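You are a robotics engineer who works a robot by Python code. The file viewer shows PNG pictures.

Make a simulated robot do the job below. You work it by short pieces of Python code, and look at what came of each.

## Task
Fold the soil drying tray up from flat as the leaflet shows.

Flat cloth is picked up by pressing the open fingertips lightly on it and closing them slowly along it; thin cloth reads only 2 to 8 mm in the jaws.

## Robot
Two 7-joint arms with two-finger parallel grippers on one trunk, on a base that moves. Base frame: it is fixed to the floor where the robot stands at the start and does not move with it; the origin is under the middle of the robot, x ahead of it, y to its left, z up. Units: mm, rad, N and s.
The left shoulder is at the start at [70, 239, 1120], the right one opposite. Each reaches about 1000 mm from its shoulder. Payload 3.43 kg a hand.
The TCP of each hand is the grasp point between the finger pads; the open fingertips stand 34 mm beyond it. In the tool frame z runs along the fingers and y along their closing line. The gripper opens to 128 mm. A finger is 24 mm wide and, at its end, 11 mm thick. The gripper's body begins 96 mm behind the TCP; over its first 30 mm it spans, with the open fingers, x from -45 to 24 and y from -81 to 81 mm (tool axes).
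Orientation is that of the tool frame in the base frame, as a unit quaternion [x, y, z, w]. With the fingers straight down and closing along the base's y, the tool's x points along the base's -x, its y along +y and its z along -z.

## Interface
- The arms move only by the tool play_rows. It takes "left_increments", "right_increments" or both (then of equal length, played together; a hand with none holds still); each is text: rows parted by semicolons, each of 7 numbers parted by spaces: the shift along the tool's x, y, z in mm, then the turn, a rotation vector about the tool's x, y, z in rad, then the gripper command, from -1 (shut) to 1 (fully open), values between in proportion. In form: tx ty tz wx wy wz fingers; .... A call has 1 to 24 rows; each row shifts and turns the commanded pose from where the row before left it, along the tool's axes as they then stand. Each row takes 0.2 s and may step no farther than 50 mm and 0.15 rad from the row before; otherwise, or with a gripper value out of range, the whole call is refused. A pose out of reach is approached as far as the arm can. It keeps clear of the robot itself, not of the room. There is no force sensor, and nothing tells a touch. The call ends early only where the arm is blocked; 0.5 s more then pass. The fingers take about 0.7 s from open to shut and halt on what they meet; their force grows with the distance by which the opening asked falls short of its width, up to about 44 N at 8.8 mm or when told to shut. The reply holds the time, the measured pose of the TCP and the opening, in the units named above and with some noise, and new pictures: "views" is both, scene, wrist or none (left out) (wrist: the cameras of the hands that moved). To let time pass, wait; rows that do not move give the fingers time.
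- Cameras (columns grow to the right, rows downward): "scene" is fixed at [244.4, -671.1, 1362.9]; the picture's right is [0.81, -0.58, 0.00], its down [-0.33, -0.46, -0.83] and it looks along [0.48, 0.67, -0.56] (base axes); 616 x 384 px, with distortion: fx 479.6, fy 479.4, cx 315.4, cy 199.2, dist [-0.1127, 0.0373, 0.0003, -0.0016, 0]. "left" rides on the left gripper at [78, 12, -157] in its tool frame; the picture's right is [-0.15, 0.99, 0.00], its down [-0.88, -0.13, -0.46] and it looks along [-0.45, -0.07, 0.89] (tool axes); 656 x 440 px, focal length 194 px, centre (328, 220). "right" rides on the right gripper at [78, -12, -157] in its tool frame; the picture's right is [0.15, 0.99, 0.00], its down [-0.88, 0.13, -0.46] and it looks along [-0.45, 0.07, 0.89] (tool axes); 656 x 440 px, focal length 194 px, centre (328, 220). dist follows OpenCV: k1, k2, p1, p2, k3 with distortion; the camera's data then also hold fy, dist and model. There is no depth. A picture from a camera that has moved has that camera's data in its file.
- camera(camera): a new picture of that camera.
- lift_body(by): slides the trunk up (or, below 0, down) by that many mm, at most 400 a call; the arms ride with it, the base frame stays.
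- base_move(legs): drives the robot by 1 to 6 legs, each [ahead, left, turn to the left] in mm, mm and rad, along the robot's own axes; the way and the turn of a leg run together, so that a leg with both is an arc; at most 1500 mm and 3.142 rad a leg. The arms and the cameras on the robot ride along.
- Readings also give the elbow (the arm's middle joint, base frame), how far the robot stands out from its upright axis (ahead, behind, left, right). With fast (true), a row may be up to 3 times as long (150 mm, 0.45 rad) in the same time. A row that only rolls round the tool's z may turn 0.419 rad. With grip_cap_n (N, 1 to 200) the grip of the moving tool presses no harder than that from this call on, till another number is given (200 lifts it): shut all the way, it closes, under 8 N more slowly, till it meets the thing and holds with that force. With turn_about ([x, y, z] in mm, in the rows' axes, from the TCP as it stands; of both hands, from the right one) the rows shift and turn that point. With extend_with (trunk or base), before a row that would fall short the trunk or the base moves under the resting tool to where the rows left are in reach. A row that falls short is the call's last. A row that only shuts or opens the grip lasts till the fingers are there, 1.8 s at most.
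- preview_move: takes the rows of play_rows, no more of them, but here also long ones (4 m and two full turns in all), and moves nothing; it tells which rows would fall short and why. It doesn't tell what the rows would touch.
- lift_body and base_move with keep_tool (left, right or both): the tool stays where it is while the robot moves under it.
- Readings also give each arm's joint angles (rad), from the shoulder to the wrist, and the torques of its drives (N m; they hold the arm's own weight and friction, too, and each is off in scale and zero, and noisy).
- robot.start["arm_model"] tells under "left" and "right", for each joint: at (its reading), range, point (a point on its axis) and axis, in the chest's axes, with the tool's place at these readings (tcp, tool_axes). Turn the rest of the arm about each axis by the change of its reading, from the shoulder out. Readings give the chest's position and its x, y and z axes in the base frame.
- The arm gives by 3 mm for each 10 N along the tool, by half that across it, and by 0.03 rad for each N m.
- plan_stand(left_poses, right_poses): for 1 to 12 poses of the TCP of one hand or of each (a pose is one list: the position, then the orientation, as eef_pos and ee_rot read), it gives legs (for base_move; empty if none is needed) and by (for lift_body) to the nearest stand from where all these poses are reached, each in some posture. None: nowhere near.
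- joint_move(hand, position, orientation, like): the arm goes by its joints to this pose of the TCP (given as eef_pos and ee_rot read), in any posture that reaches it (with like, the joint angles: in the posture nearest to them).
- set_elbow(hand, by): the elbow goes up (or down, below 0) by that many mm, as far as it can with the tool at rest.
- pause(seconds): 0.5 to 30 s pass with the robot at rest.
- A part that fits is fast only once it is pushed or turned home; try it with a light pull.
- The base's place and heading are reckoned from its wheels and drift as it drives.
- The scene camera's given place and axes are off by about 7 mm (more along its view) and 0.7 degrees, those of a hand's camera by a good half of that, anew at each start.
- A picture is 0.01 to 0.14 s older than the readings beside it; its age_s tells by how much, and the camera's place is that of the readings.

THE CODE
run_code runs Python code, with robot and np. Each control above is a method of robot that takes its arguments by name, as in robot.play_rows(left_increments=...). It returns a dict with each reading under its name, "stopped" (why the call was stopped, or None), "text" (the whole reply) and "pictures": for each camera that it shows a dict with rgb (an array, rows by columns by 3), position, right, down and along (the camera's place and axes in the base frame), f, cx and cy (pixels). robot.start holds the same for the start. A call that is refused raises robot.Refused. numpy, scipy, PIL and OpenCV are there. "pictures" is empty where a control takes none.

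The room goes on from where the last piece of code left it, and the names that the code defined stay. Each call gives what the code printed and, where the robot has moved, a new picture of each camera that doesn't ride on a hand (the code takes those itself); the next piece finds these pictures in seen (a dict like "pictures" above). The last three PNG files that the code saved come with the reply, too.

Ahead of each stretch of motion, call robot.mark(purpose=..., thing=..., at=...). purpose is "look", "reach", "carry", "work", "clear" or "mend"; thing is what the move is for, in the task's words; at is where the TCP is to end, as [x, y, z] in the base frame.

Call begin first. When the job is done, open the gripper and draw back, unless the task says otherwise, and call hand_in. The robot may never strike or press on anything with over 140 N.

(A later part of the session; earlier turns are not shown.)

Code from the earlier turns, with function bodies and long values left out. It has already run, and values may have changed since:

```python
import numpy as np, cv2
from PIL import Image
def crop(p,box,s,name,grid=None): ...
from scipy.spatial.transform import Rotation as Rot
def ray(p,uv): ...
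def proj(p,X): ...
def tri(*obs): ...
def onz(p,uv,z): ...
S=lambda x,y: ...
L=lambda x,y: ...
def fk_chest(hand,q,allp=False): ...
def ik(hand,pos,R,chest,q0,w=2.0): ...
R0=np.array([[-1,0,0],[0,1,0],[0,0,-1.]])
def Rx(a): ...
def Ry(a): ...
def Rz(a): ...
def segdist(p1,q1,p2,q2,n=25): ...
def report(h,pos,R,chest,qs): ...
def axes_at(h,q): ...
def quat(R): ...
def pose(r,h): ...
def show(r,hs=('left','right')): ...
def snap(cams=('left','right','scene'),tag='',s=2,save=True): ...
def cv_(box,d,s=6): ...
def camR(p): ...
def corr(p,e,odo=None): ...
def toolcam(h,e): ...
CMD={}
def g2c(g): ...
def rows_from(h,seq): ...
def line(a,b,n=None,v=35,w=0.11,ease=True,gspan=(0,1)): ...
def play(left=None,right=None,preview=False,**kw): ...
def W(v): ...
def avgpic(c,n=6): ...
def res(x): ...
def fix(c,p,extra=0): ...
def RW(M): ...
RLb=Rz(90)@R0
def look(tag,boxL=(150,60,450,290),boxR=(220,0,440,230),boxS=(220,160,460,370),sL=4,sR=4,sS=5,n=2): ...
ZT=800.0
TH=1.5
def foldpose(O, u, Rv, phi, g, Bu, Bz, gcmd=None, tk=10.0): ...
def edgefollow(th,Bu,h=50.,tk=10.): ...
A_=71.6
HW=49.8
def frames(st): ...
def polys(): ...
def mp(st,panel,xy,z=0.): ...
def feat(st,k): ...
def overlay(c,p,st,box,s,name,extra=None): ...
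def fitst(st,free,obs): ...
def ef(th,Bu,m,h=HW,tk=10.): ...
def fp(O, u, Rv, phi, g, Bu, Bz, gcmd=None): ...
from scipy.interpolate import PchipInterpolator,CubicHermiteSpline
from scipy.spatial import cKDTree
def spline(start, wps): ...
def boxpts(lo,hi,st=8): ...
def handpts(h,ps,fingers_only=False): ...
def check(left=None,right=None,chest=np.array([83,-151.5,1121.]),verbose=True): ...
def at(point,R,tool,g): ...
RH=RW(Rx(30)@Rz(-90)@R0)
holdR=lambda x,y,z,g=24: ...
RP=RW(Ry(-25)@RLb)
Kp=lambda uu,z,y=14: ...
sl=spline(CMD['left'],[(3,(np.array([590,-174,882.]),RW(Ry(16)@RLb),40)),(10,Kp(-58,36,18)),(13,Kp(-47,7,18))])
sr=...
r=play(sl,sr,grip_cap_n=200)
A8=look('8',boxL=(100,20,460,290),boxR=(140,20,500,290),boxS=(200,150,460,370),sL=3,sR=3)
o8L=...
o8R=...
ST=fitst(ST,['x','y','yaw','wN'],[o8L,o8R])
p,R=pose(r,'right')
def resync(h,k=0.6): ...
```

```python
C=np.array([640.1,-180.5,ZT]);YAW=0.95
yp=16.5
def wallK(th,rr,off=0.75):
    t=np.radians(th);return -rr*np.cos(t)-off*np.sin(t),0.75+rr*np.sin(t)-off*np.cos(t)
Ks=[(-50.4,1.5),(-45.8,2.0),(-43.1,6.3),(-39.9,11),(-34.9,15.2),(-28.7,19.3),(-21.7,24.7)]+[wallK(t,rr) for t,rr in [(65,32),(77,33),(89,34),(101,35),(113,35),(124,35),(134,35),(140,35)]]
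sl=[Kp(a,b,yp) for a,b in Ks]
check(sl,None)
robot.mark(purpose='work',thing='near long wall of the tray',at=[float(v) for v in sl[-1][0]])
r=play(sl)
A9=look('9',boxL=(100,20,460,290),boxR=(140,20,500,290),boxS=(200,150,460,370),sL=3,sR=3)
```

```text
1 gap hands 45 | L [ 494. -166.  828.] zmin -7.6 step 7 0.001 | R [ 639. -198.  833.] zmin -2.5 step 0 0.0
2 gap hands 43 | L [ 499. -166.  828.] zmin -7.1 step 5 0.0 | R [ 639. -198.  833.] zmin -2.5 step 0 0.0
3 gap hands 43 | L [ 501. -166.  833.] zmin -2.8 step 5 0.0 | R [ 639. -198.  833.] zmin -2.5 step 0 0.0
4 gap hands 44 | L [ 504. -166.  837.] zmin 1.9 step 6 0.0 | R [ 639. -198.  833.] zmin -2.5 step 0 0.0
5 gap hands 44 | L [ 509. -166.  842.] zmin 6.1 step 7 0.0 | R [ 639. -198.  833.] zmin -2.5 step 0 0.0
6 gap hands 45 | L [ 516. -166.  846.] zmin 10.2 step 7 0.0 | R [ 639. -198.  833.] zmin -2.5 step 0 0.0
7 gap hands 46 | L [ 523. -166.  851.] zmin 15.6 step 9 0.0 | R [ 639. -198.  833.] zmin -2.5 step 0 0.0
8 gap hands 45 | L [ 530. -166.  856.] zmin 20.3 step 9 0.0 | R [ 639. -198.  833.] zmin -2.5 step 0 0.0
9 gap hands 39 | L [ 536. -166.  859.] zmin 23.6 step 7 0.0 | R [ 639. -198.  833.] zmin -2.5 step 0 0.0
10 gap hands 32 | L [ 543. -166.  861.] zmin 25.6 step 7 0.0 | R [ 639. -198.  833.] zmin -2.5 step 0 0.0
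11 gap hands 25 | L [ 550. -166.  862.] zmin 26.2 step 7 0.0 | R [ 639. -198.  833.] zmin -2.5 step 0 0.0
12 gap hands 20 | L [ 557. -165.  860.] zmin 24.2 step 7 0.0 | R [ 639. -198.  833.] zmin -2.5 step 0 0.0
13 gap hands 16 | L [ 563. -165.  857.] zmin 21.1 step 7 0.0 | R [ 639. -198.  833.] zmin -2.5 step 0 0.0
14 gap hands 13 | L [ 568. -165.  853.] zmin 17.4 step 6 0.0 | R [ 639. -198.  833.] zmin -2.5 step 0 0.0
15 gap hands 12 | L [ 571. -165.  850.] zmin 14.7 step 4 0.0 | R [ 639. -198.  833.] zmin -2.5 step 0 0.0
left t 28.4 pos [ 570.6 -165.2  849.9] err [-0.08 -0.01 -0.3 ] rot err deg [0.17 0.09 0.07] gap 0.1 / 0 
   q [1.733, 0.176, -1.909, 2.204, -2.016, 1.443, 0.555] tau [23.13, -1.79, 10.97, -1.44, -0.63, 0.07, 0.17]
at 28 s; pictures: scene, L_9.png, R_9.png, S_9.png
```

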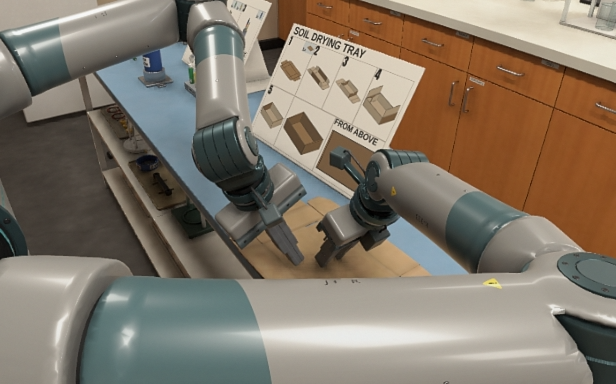

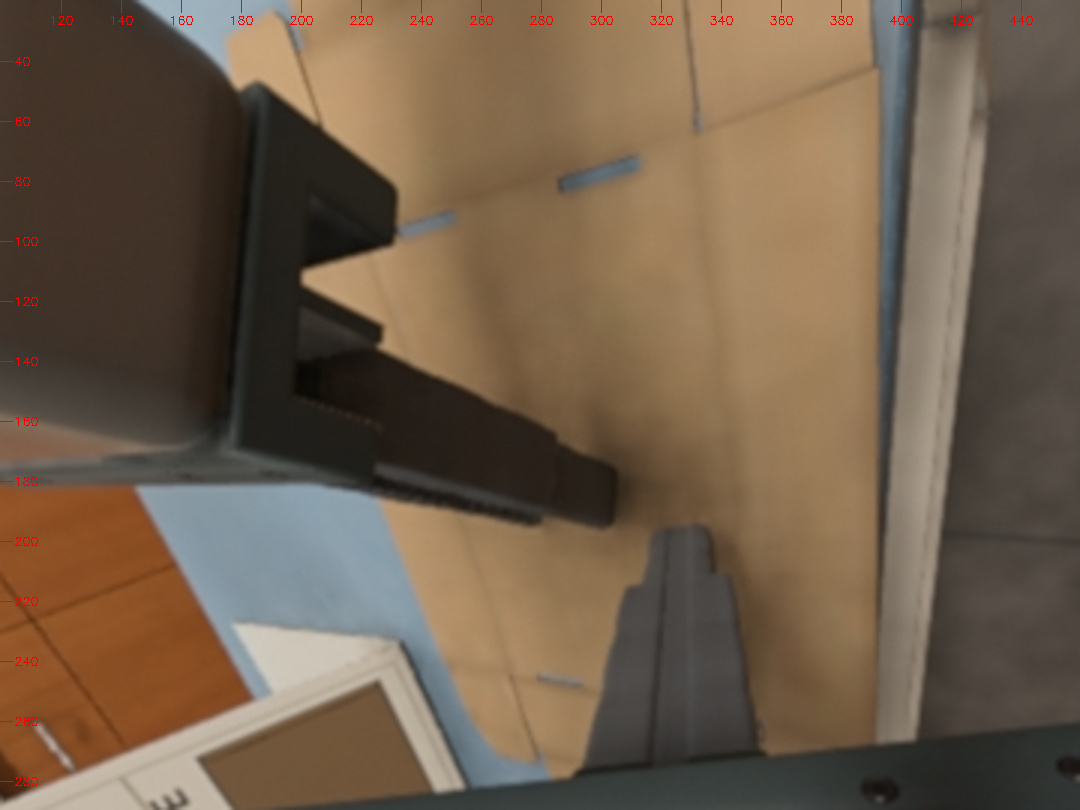

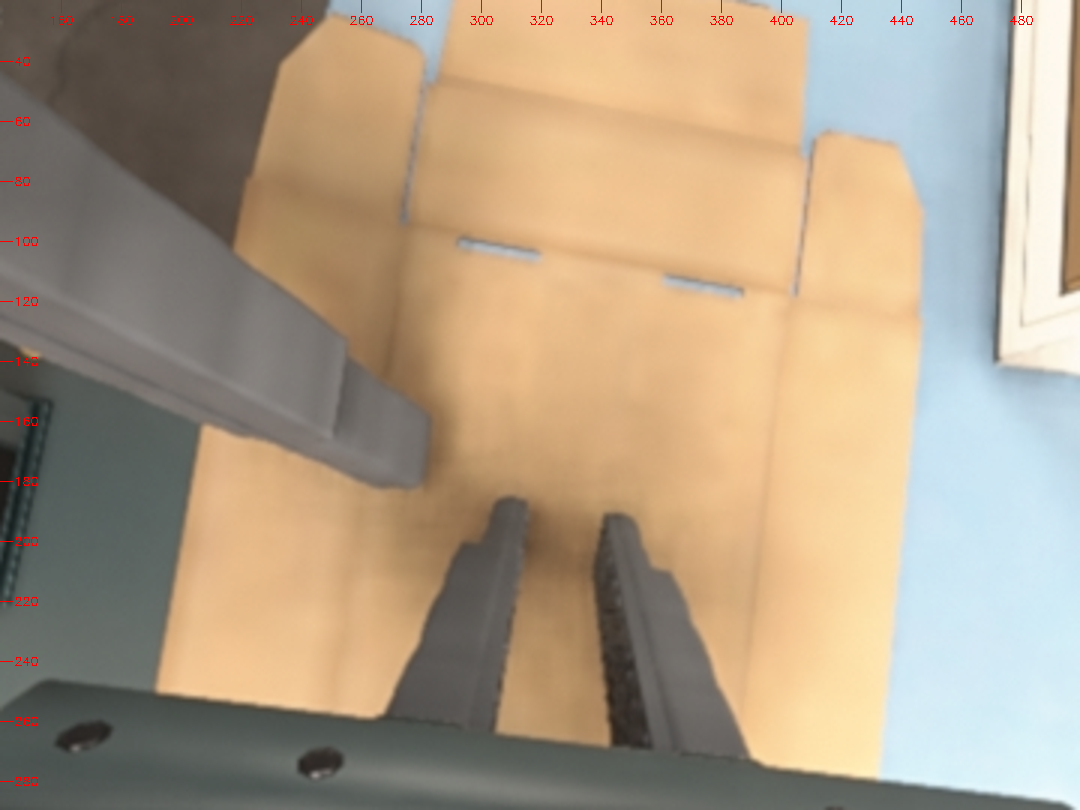

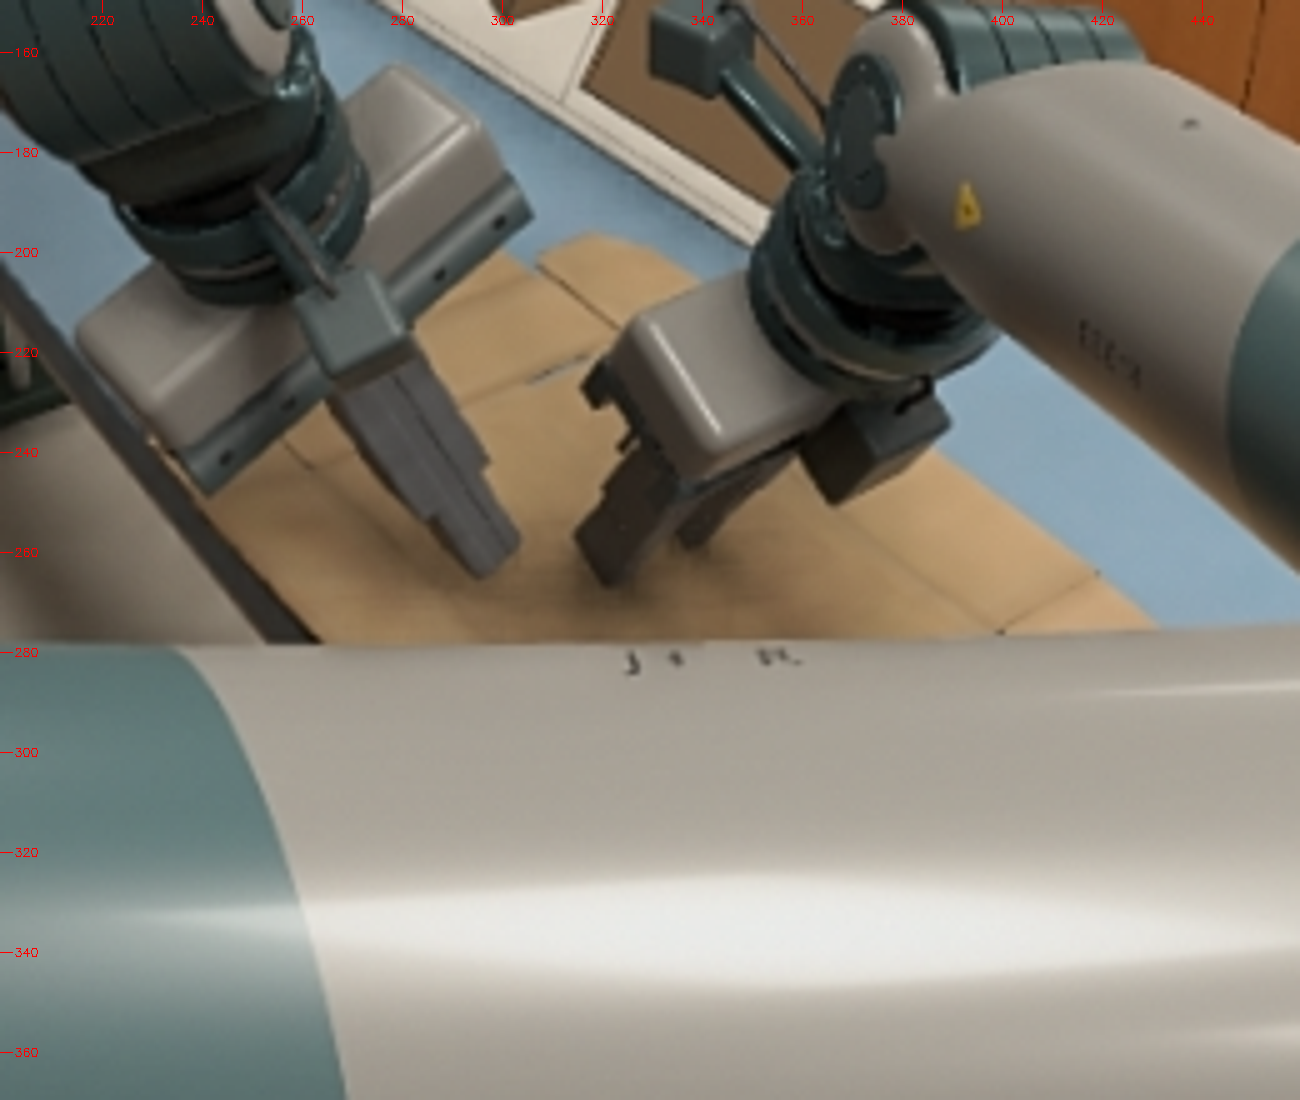

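```python
r=robot.pause(seconds=1.5);show(r)
B9={c:avgpic(c,2) for c in ('left','right','scene')}
box=(200,10,300,110)
ims=[np.array(Image.fromarray(p['right']['rgb']).crop(box).resize((500,500),Image.BICUBIC)) for p in (A8,A9,B9)]
Image.fromarray(np.hstack(ims)).save('a.png')
crop(A8['right'],(150,110,250,200),10,'b.png',10)
crop(A8['left'],(280,160,370,240),10,'c.png',10)
```

```text
t 29.9 stopped None
left [ 570.7 -165.1  849.9] zaxis [ 0.42  0.01 -0.91] gap 0.1 q [1.733, 0.176, -1.909, 2.204, -2.018, 1.443, 0.555] tau [23.94, -2.45, 10.64, -1.1, -0.55, 0.07, 0.2] elbow [573.4, 131.6, 1181.6]
right [ 640.3 -198.3  837.2] zaxis [-0.01  0.5  -0.86] gap 23.8 q [1.567, 0.644, -1.787, 1.913, -1.45, 0.871, -0.401] tau [18.49, -0.44, 5.96, 1.47, 0.11, 0.15, 0.19] elbow [513.9, -623.8, 1117.0]
base [83.0, -146.6, -0.002] chest [84.0, -151.3, 1121.7]
at 30 s; pictures: scene, a.png, b.png, c.png
```

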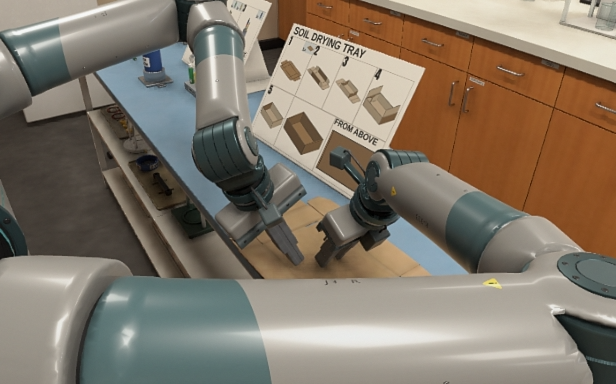

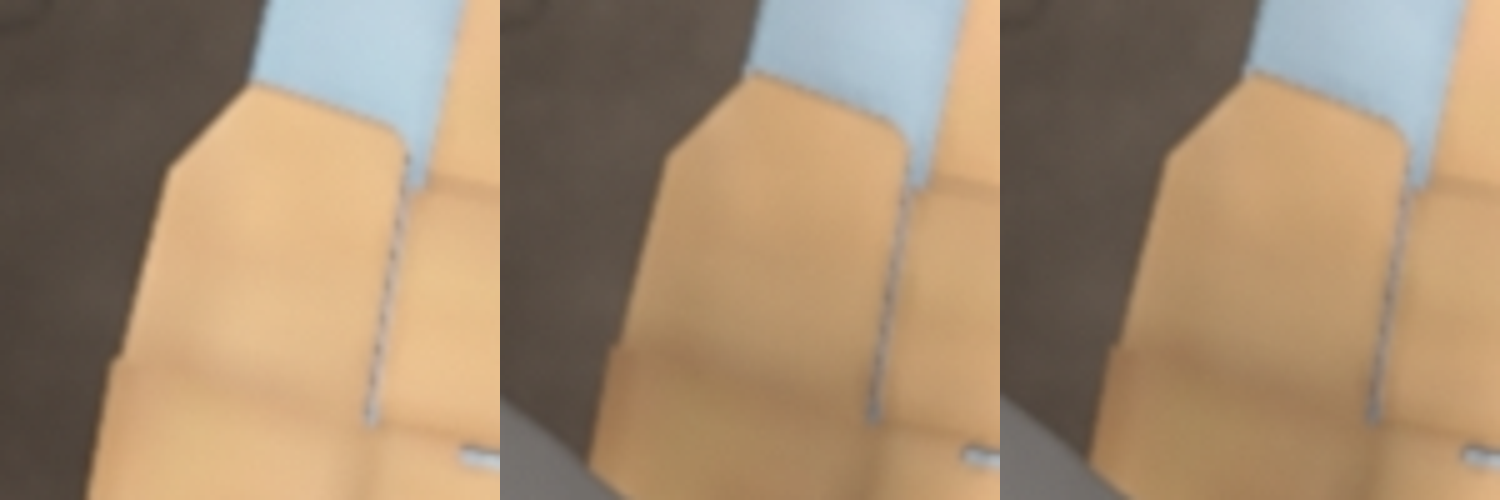

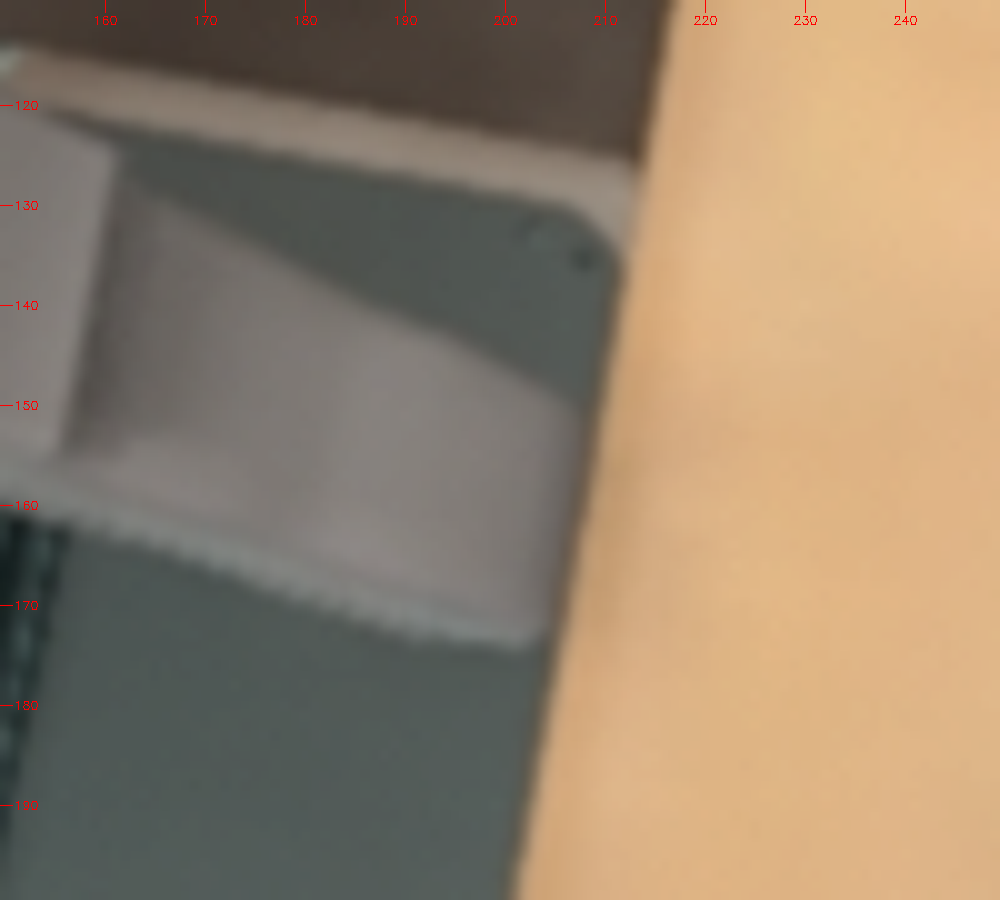

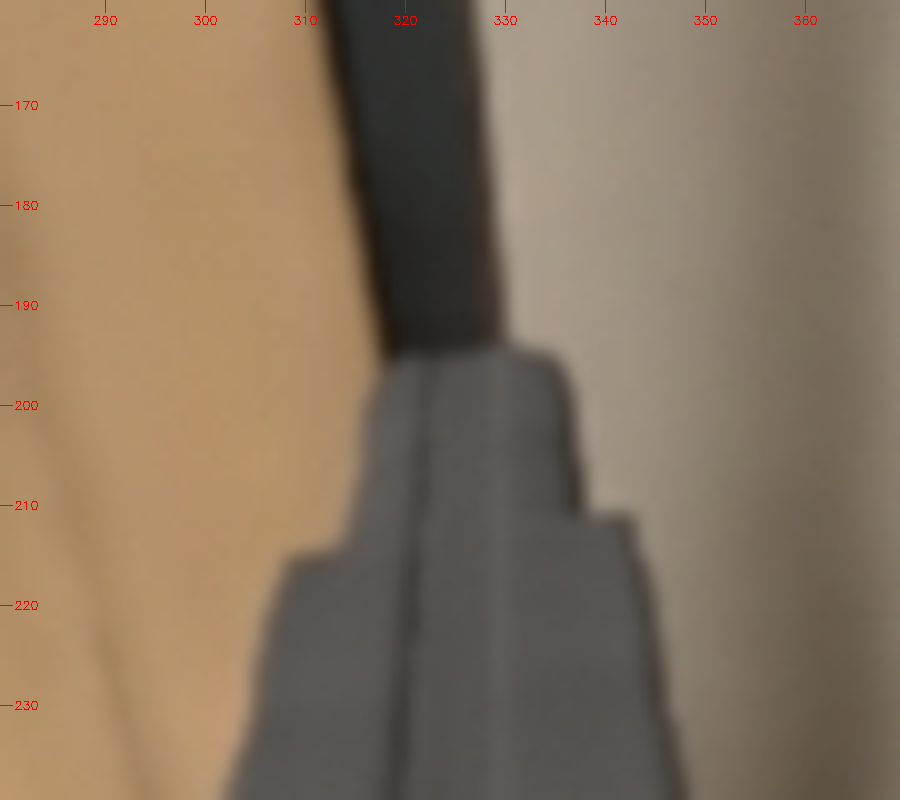

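```python
holdnow=CMD['right']
C=np.array([630.3,-180.5,ZT]);yp=24
sl=spline(CMD['left'],[(3,Kp(-15,42,yp)),(6,Kp(-58,30,yp)),(8,Kp(-57,2,yp)),(10,Kp(-45,-7,yp))])
sr=line(holdnow,(holdnow[0]+np.array([-10.8,0,0.3]),holdnow[1],24),n=4)
check(sl,sr)
robot.mark(purpose='mend',thing='near long wall of the tray',at=[float(v) for v in sl[-1][0]])
r=play(sl,sr)
A10=look('10',boxL=(100,20,460,290),boxR=(100,20,460,290),boxS=(200,150,460,370),sL=3,sR=3)
```

```text
1 gap hands 20 | L [ 557. -163.  856.] zmin 20.8 step 15 0.0 | R [ 637. -198.  833.] zmin -2.4 step 2 0.0
2 gap hands 32 | L [ 538. -160.  864.] zmin 28.9 step 21 0.0 | R [ 633. -198.  833.] zmin -2.4 step 3 0.0
3 gap hands 44 | L [ 519. -158.  868.] zmin 32.9 step 19 0.0 | R [ 630. -198.  833.] zmin -2.3 step 3 0.0
4 gap hands 59 | L [ 501. -159.  867.] zmin 31.2 step 18 0.0 | R [ 628. -198.  833.] zmin -2.2 step 2 0.0
5 gap hands 65 | L [ 484. -159.  862.] zmin 26.9 step 18 0.0 | R [ 628. -198.  833.] zmin -2.2 step 0 0.0
6 gap hands 66 | L [ 476. -159.  856.] zmin 20.9 step 10 0.0 | R [ 628. -198.  833.] zmin -2.2 step 0 0.0
7 gap hands 60 | L [ 477. -159.  842.] zmin 7.0 step 14 0.0 | R [ 628. -198.  833.] zmin -2.2 step 0 0.0
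8 gap hands 54 | L [ 477. -159.  828.] zmin -7.1 step 14 0.0 | R [ 628. -198.  833.] zmin -2.2 step 0 0.0
9 gap hands 49 | L [ 483. -159.  823.] zmin -13.0 step 8 0.0 | R [ 628. -198.  833.] zmin -2.2 step 0 0.0
10 gap hands 44 | L [ 489. -159.  819.] zmin -16.1 step 7 0.0 | R [ 628. -198.  833.] zmin -2.2 step 0 0.0
left t 32.3 pos [ 490.8 -158.9  818.9] err [ 1.36 -0.03 -0.48] rot err deg [0.17 0.09 0.07] gap 0.1 / 0.0 
   q [1.672, 0.079, -1.958, 2.381, -2.091, 1.555, 0.824] tau [21.95, -1.99, 9.87, 0.23, -0.56, 0.14, 0.16]
right t 32.3 pos [ 631.4 -198.8  836.8] err [ 3.4  -1.2   3.56] rot err deg [ 0.26 -0.15 -0.17] gap 23.8 / 24.0 
   q [1.574, 0.654, -1.789, 1.95, -1.473, 0.866, -0.367] tau [17.01, -0.86, 4.85, 2.35, 0.3, 0.48, 0.16]
at 32 s; pictures: scene, L_10.png, R_10.png, S_10.png
```

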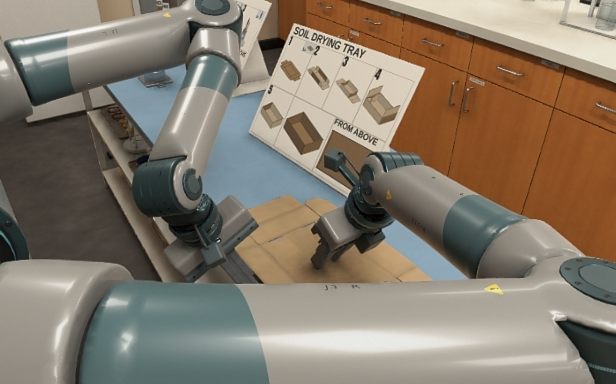

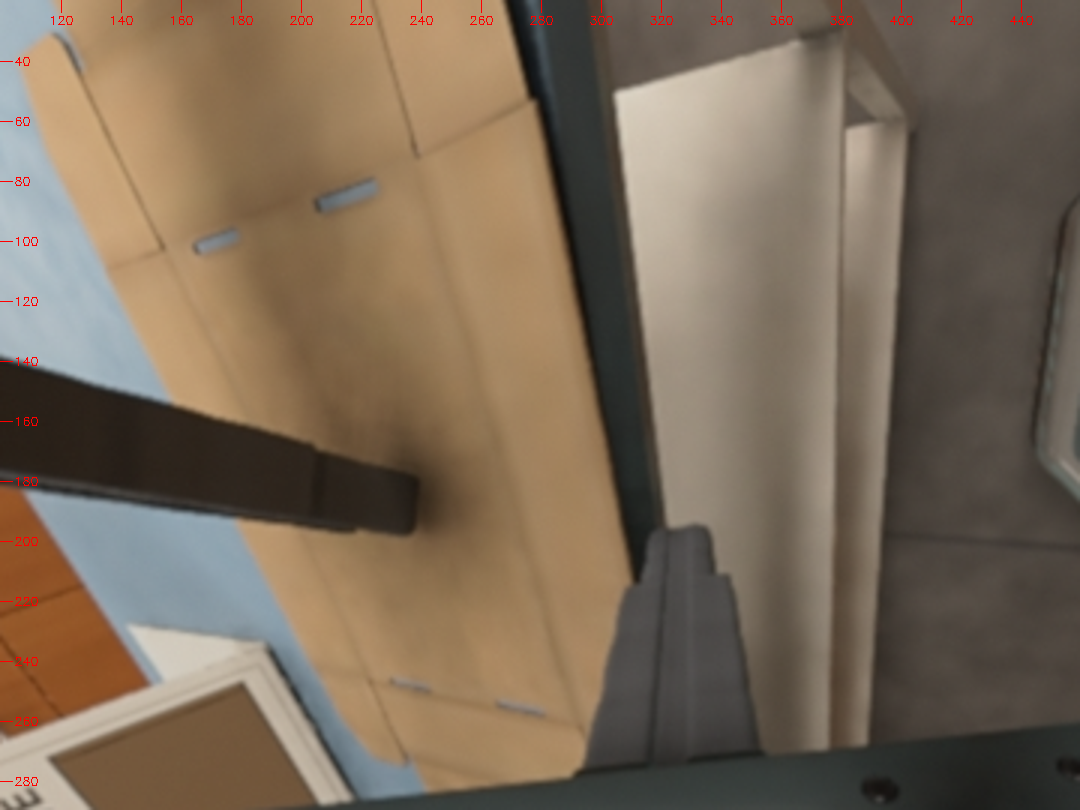

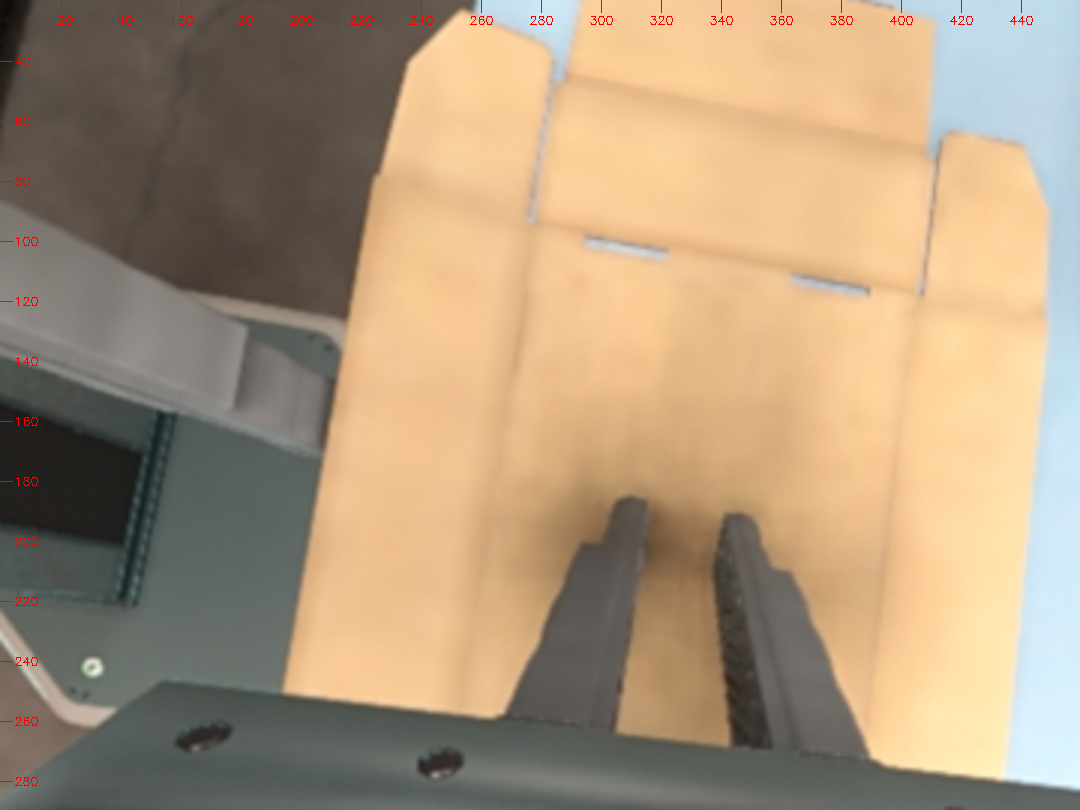

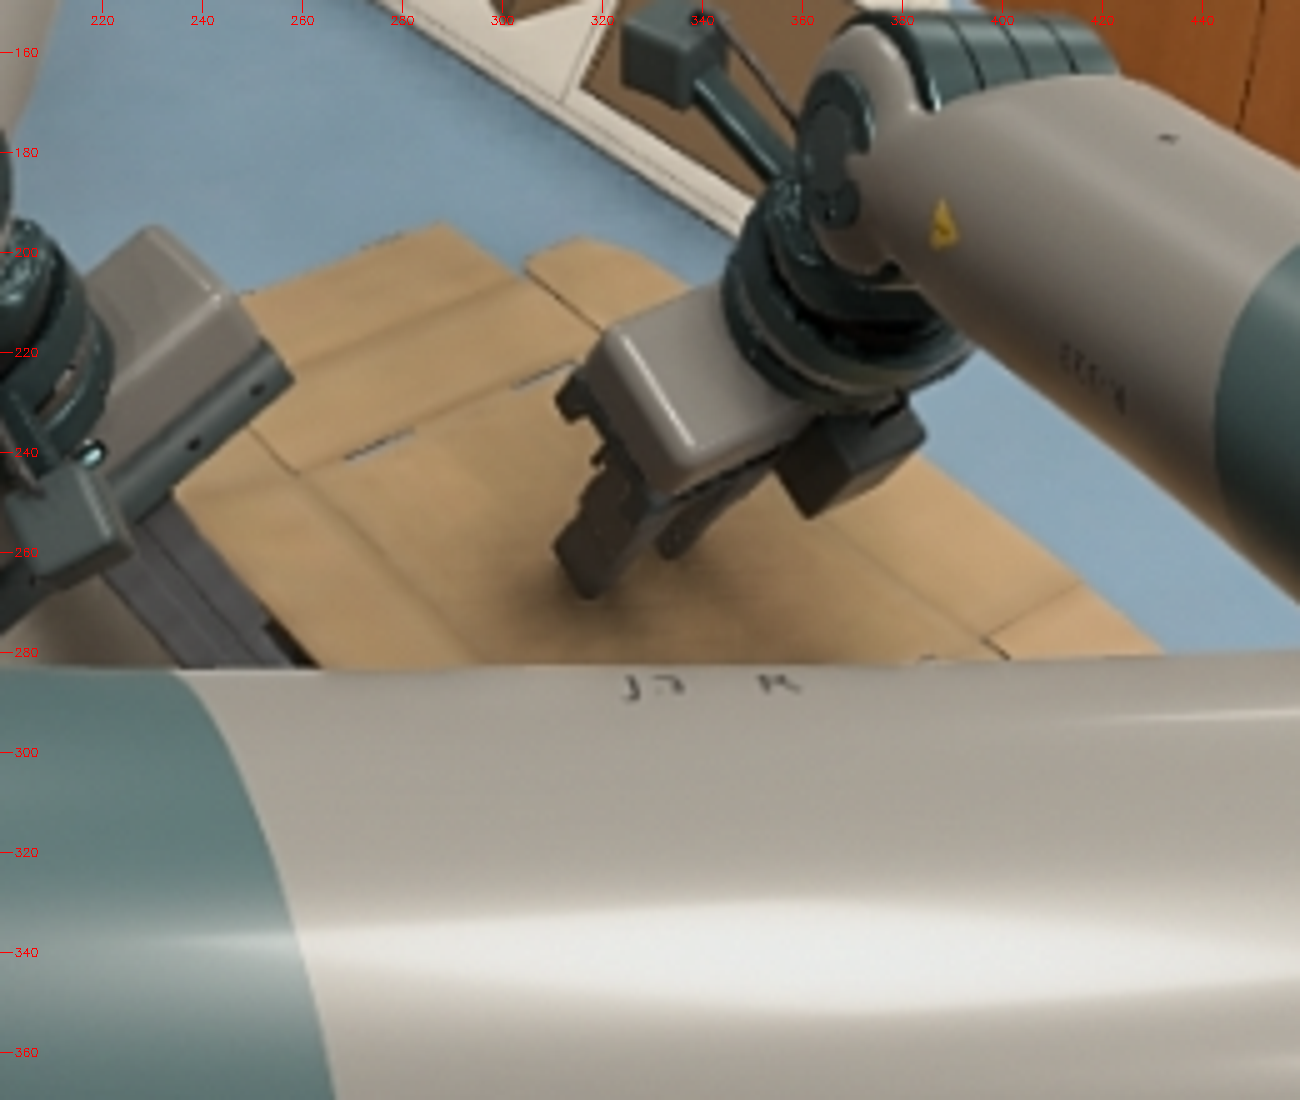

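```python
oL=('left',A10['left'],cv_((100,20),dict(bRN=(418,155),wRN=(536,97),sRN=(346,196),sRF=(217,241),bRF=(164,248),sLN=(520,708),sLF=(411,684)),3))
oR=('right',A10['right'],cv_((100,20),dict(bLN=(531,221),bLF=(922,293),sLN=(627,248),sLF=(831,285),wLN=(374,176),eLN=(458,9),eLF=(1024,145),wLF=(1048,316),iLF=(934,18),cLN=(408,61)),3))
ST=fitst(ST,['x','y','yaw','wN'],[oL,oR])
C=np.array([ST['x'],ST['y'],ZT]);YAW=ST['yaw']
Ks=[(-41.2,-5),(-37.8,1.7),(-33.3,9),(-27.9,16.6),(-20.8,23)]+[wallK(t,rr) for t,rr in [(65,31),(77,33),(89,35),(98,36),(103,36)]]
sl=[Kp(a,b,yp) for a,b in Ks]
robot.mark(purpose='work',thing='near long wall of the tray',at=[float(v) for v in sl[-1][0]])
r=play(sl)
A11=look('11',boxL=(100,20,460,290),boxR=(100,0,460,290),boxS=(200,150,460,370),sL=3,sR=3)
```

```text
{'x': 635.5, 'y': -180.4, 'yaw': 0.7, 'wN': 11.9, 'eRN': 0.8, 'eLN': -0.4} rms px 0.39 max 1.1
left t 34.6 pos [ 547.2 -156.   860.3] err [ 0.06  1.59 -2.07] rot err deg [0.01 0.41 0.03] gap 0.1 / 0 
   q [1.766, 0.176, -1.894, 2.283, -1.983, 1.464, 0.613] tau [25.5, -0.5, 11.22, -2.48, -1.57, 0.84, 0.18]
at 35 s; pictures: scene, L_11.png, R_11.png, S_11.png
```

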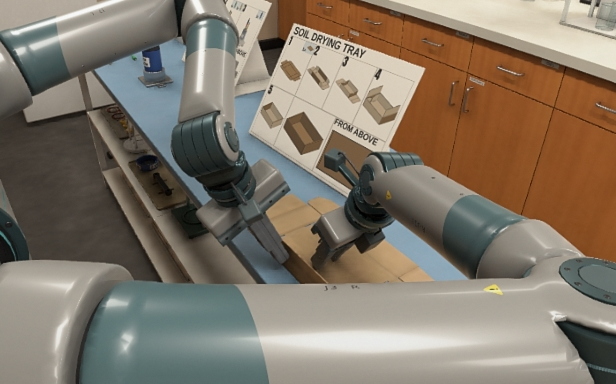

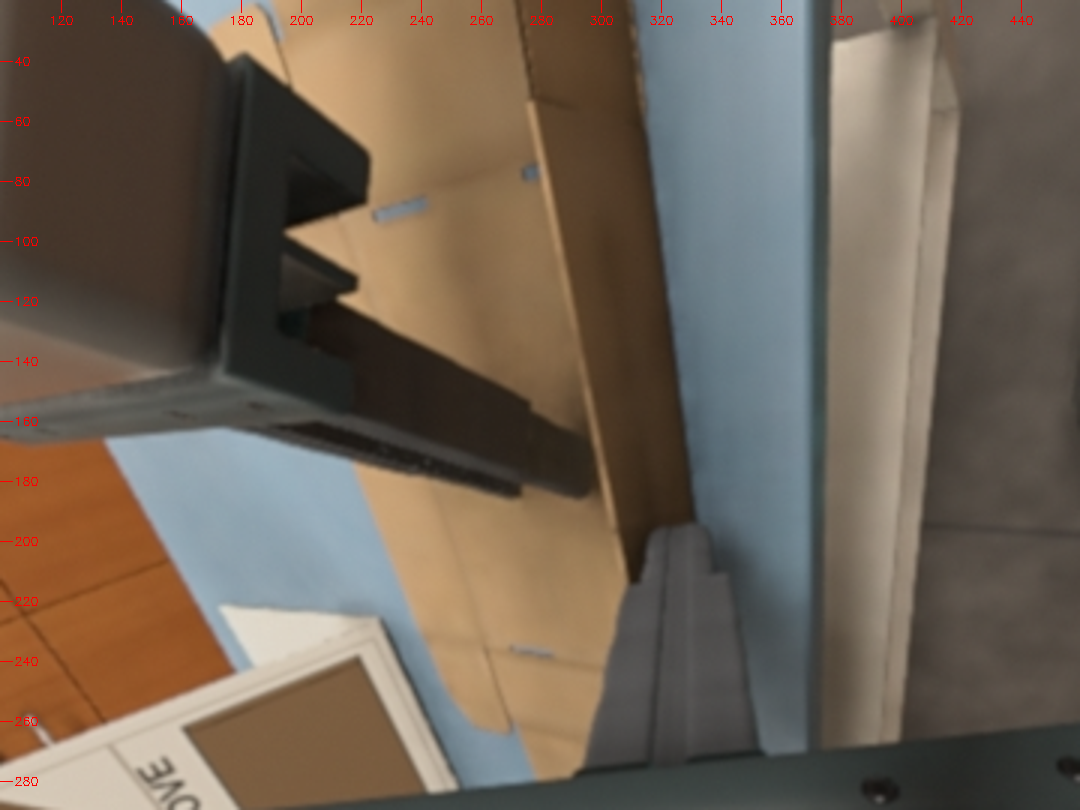

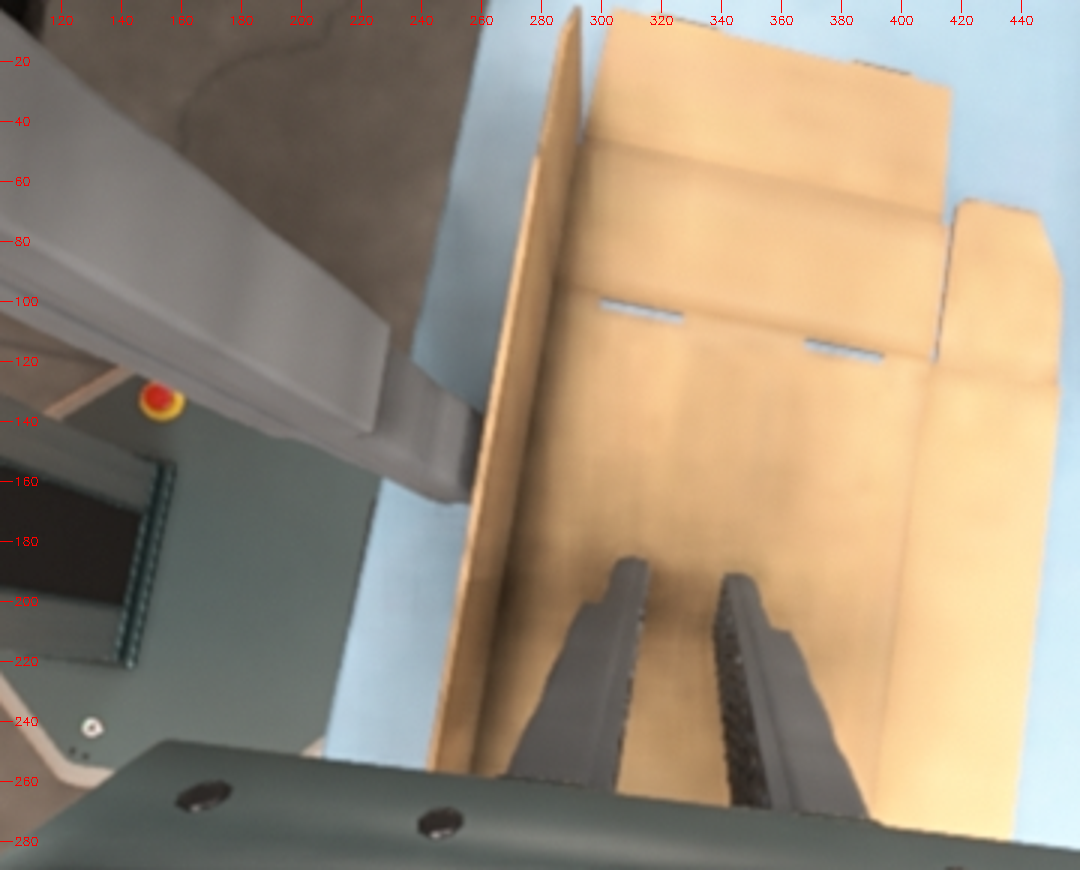

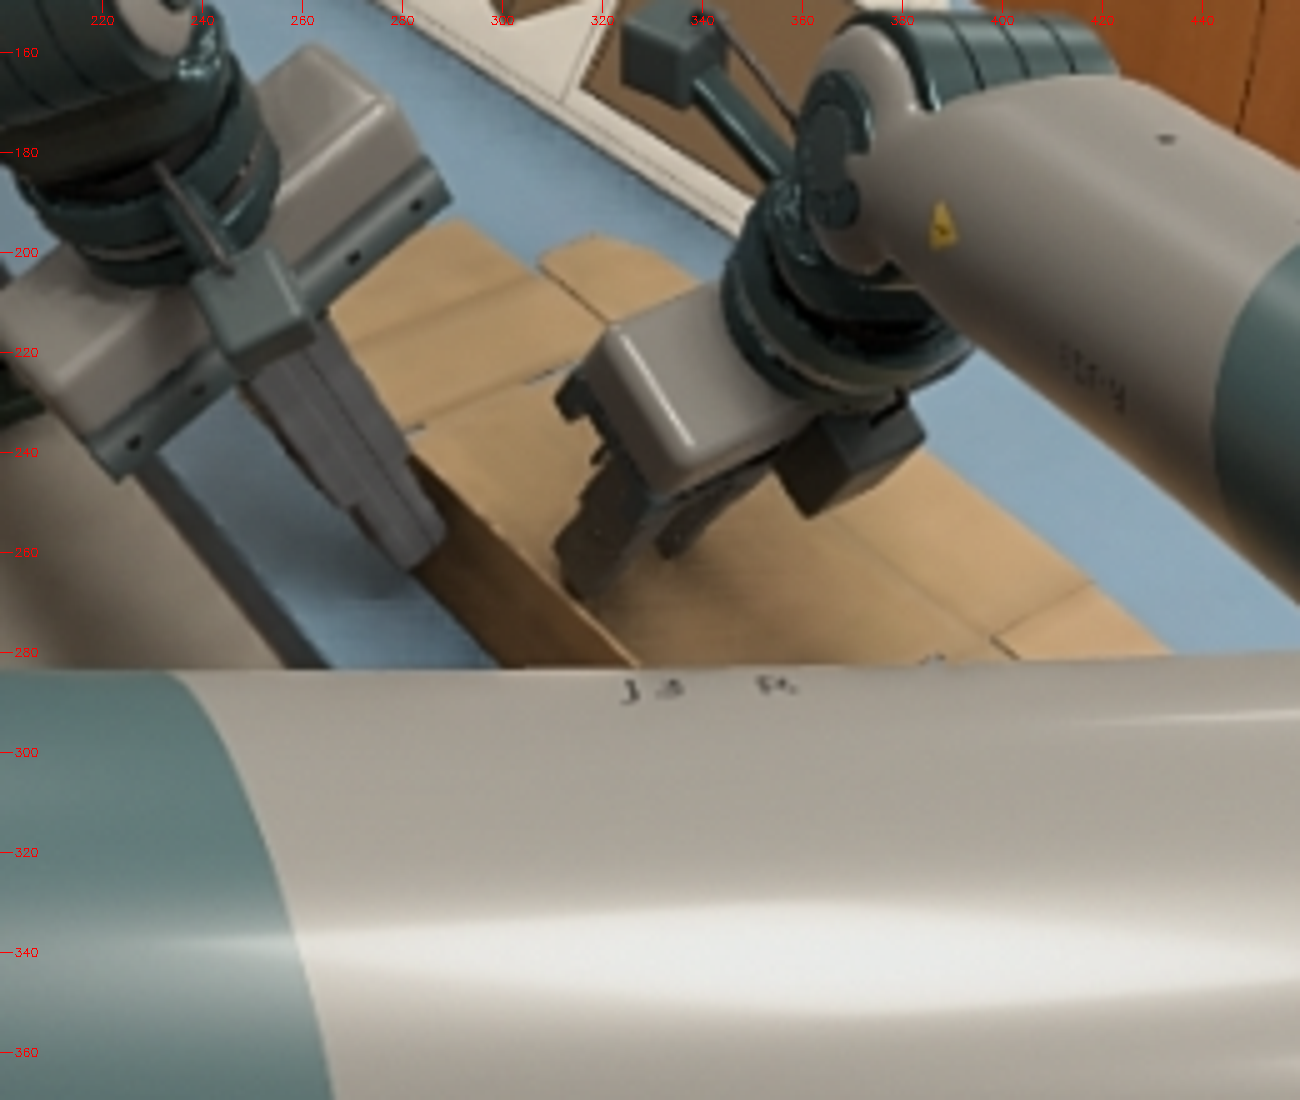

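```python
oL=('left',A11['left'],cv_((100,20),dict(wRN=(531,101),sRF=(400,209),sLF=(531,652),bLF=(485,649),eLF=(473,726)),3))
oR=('right',A11['right'],cv_((100,0),dict(bLF=(936,360),sLN=(642,311),sLF=(845,350),wLN=(537,157),eLN=(578,7),eLF=(1041,213),wLF=(1060,384),iLF=(952,89),iLN=(612,8)),3))
ST=fitst(ST,['x','y','yaw','wN'],[oR])
ST=fitst(ST,['x','y','yaw','wN'],[oL,oR])
overlay('left',A11['left'],ST,(100,20,460,290),3,'a.png');overlay('right',A11['right'],ST,(100,0,460,290),3,'b.png')
p,R=pose(r,'left');K=p+R@[0,-10.5,34];print(Rz(-ST['yaw'])@(K-mp(ST,'wN',(0,0))))
show(r)
```

```text
{'x': 639.7, 'y': -180.6, 'yaw': -0.3, 'wN': 96.2, 'eRN': 0.8, 'eLN': -0.4} rms px 0.57 max 1.2
{'x': 640.0, 'y': -179.9, 'yaw': -0.2, 'wN': 96.8, 'eRN': 0.8, 'eLN': -0.4} rms px 0.86 max 2.0
[ 2.39 24.06 33.  ]
t 34.6 stopped None
left [ 547.2 -156.   860.3] zaxis [ 0.42  0.01 -0.91] gap 0.1 q [1.766, 0.176, -1.894, 2.283, -1.983, 1.464, 0.613] tau [25.5, -0.5, 11.22, -2.48, -1.57, 0.84, 0.18] elbow [571.6, 133.8, 1191.8]
right [ 631.6 -198.5  836.8] zaxis [-0.    0.51 -0.86] gap 23.6 q [1.576, 0.656, -1.789, 1.95, -1.473, 0.866, -0.365] tau [16.79, -1.27, 4.86, 2.22, 0.27, 0.63, 0.1] elbow [508.3, -628.4, 1113.0]
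base [83.0, -146.5, -0.002] chest [83.7, -150.5, 1118.3]
at 35 s; pictures: a.png, b.png
```

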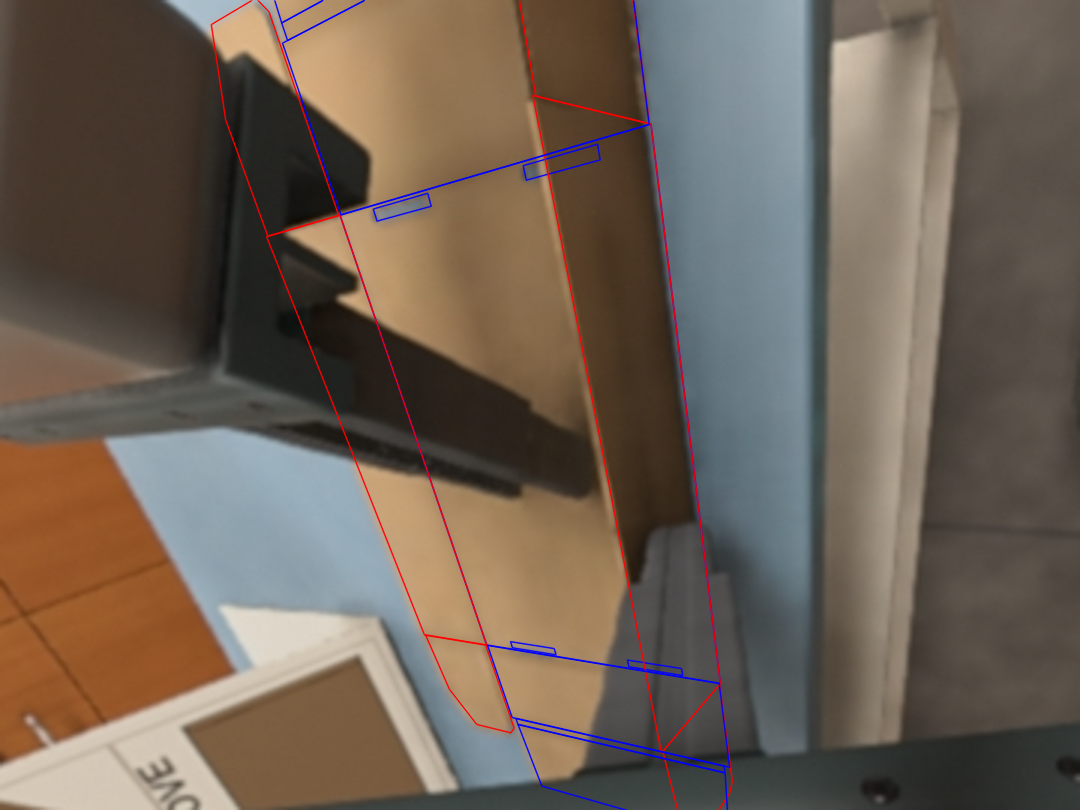

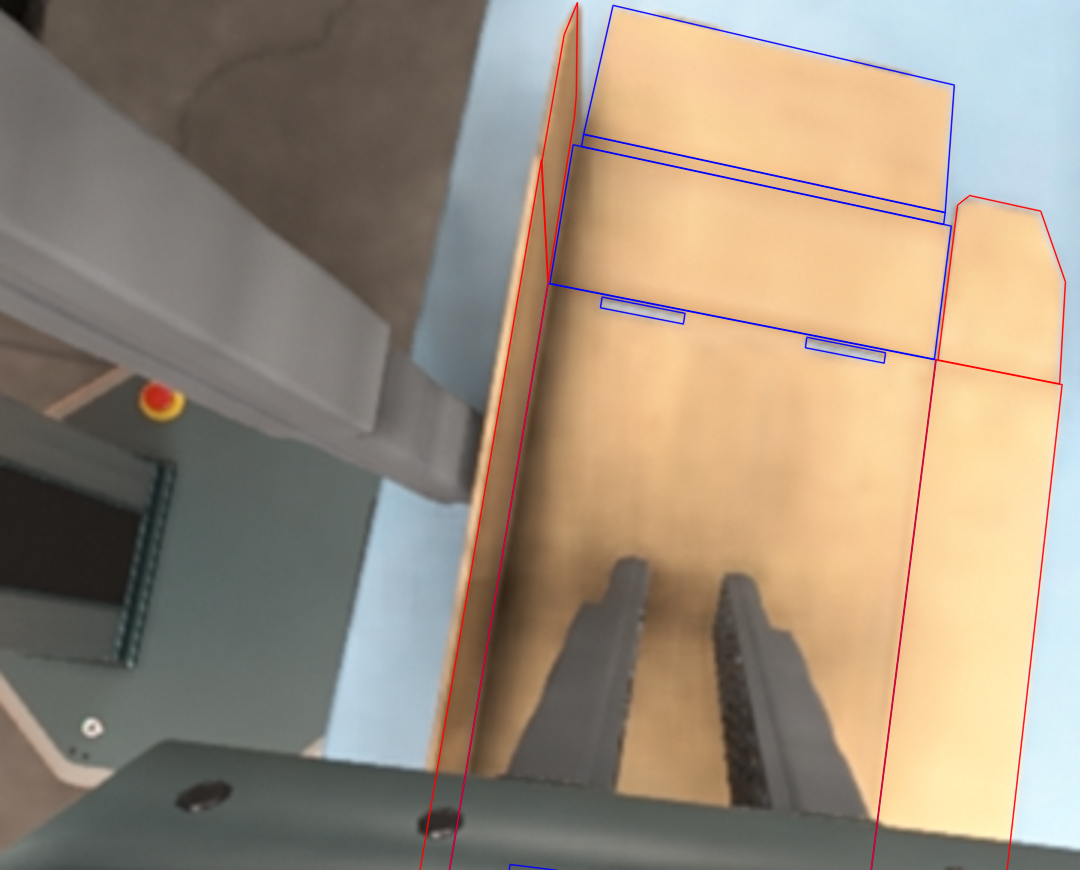

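```python
C=np.array([ST['x'],ST['y'],ZT]);YAW=ST['yaw']
sl=[Kp(*wallK(t,35),yp) for t in (105,112,113)]
robot.mark(purpose='work',thing='near long wall of the tray',at=[float(v) for v in sl[-1][0]])
r=play(sl)
A12a={c:avgpic(c,1) for c in ('left','right')}
sl=[Kp(*wallK(t,rr),yp) for t,rr in ((100,36),(82,38),(66,40))]
robot.mark(purpose='clear',thing='near long wall of the tray',at=[float(v) for v in sl[-1][0]])
r=play(sl)
A12=look('12',boxL=(100,20,460,290),boxR=(100,0,460,290),boxS=(200,150,460,370),sL=3,sR=3)
crop(A12a['right'],(100,0,460,290),3,'S_12.png',20)
```

```text
left t 35.5 pos [ 557.  -155.5  858.7] err [-0.61  0.59 -0.94] rot err deg [-0.15  0.25 -0.  ] gap 0.1 / 0 
   q [1.761, 0.192, -1.899, 2.26, -1.995, 1.45, 0.583] tau [23.62, 0.1, 9.51, -2.4, -0.87, 1.19, 0.27]
left t 37.0 pos [ 528.3 -155.4  862.9] err [ 0.63  0.57 -0.46] rot err deg [ 0.07 -0.    0.13] gap 0.1 / 0 
   q [1.766, 0.157, -1.894, 2.33, -1.988, 1.492, 0.677] tau [23.16, -2.33, 10.24, -0.97, -0.71, 0.14, 0.23]
at 37 s; pictures: scene, L_12.png, R_12.png, S_12.png
```

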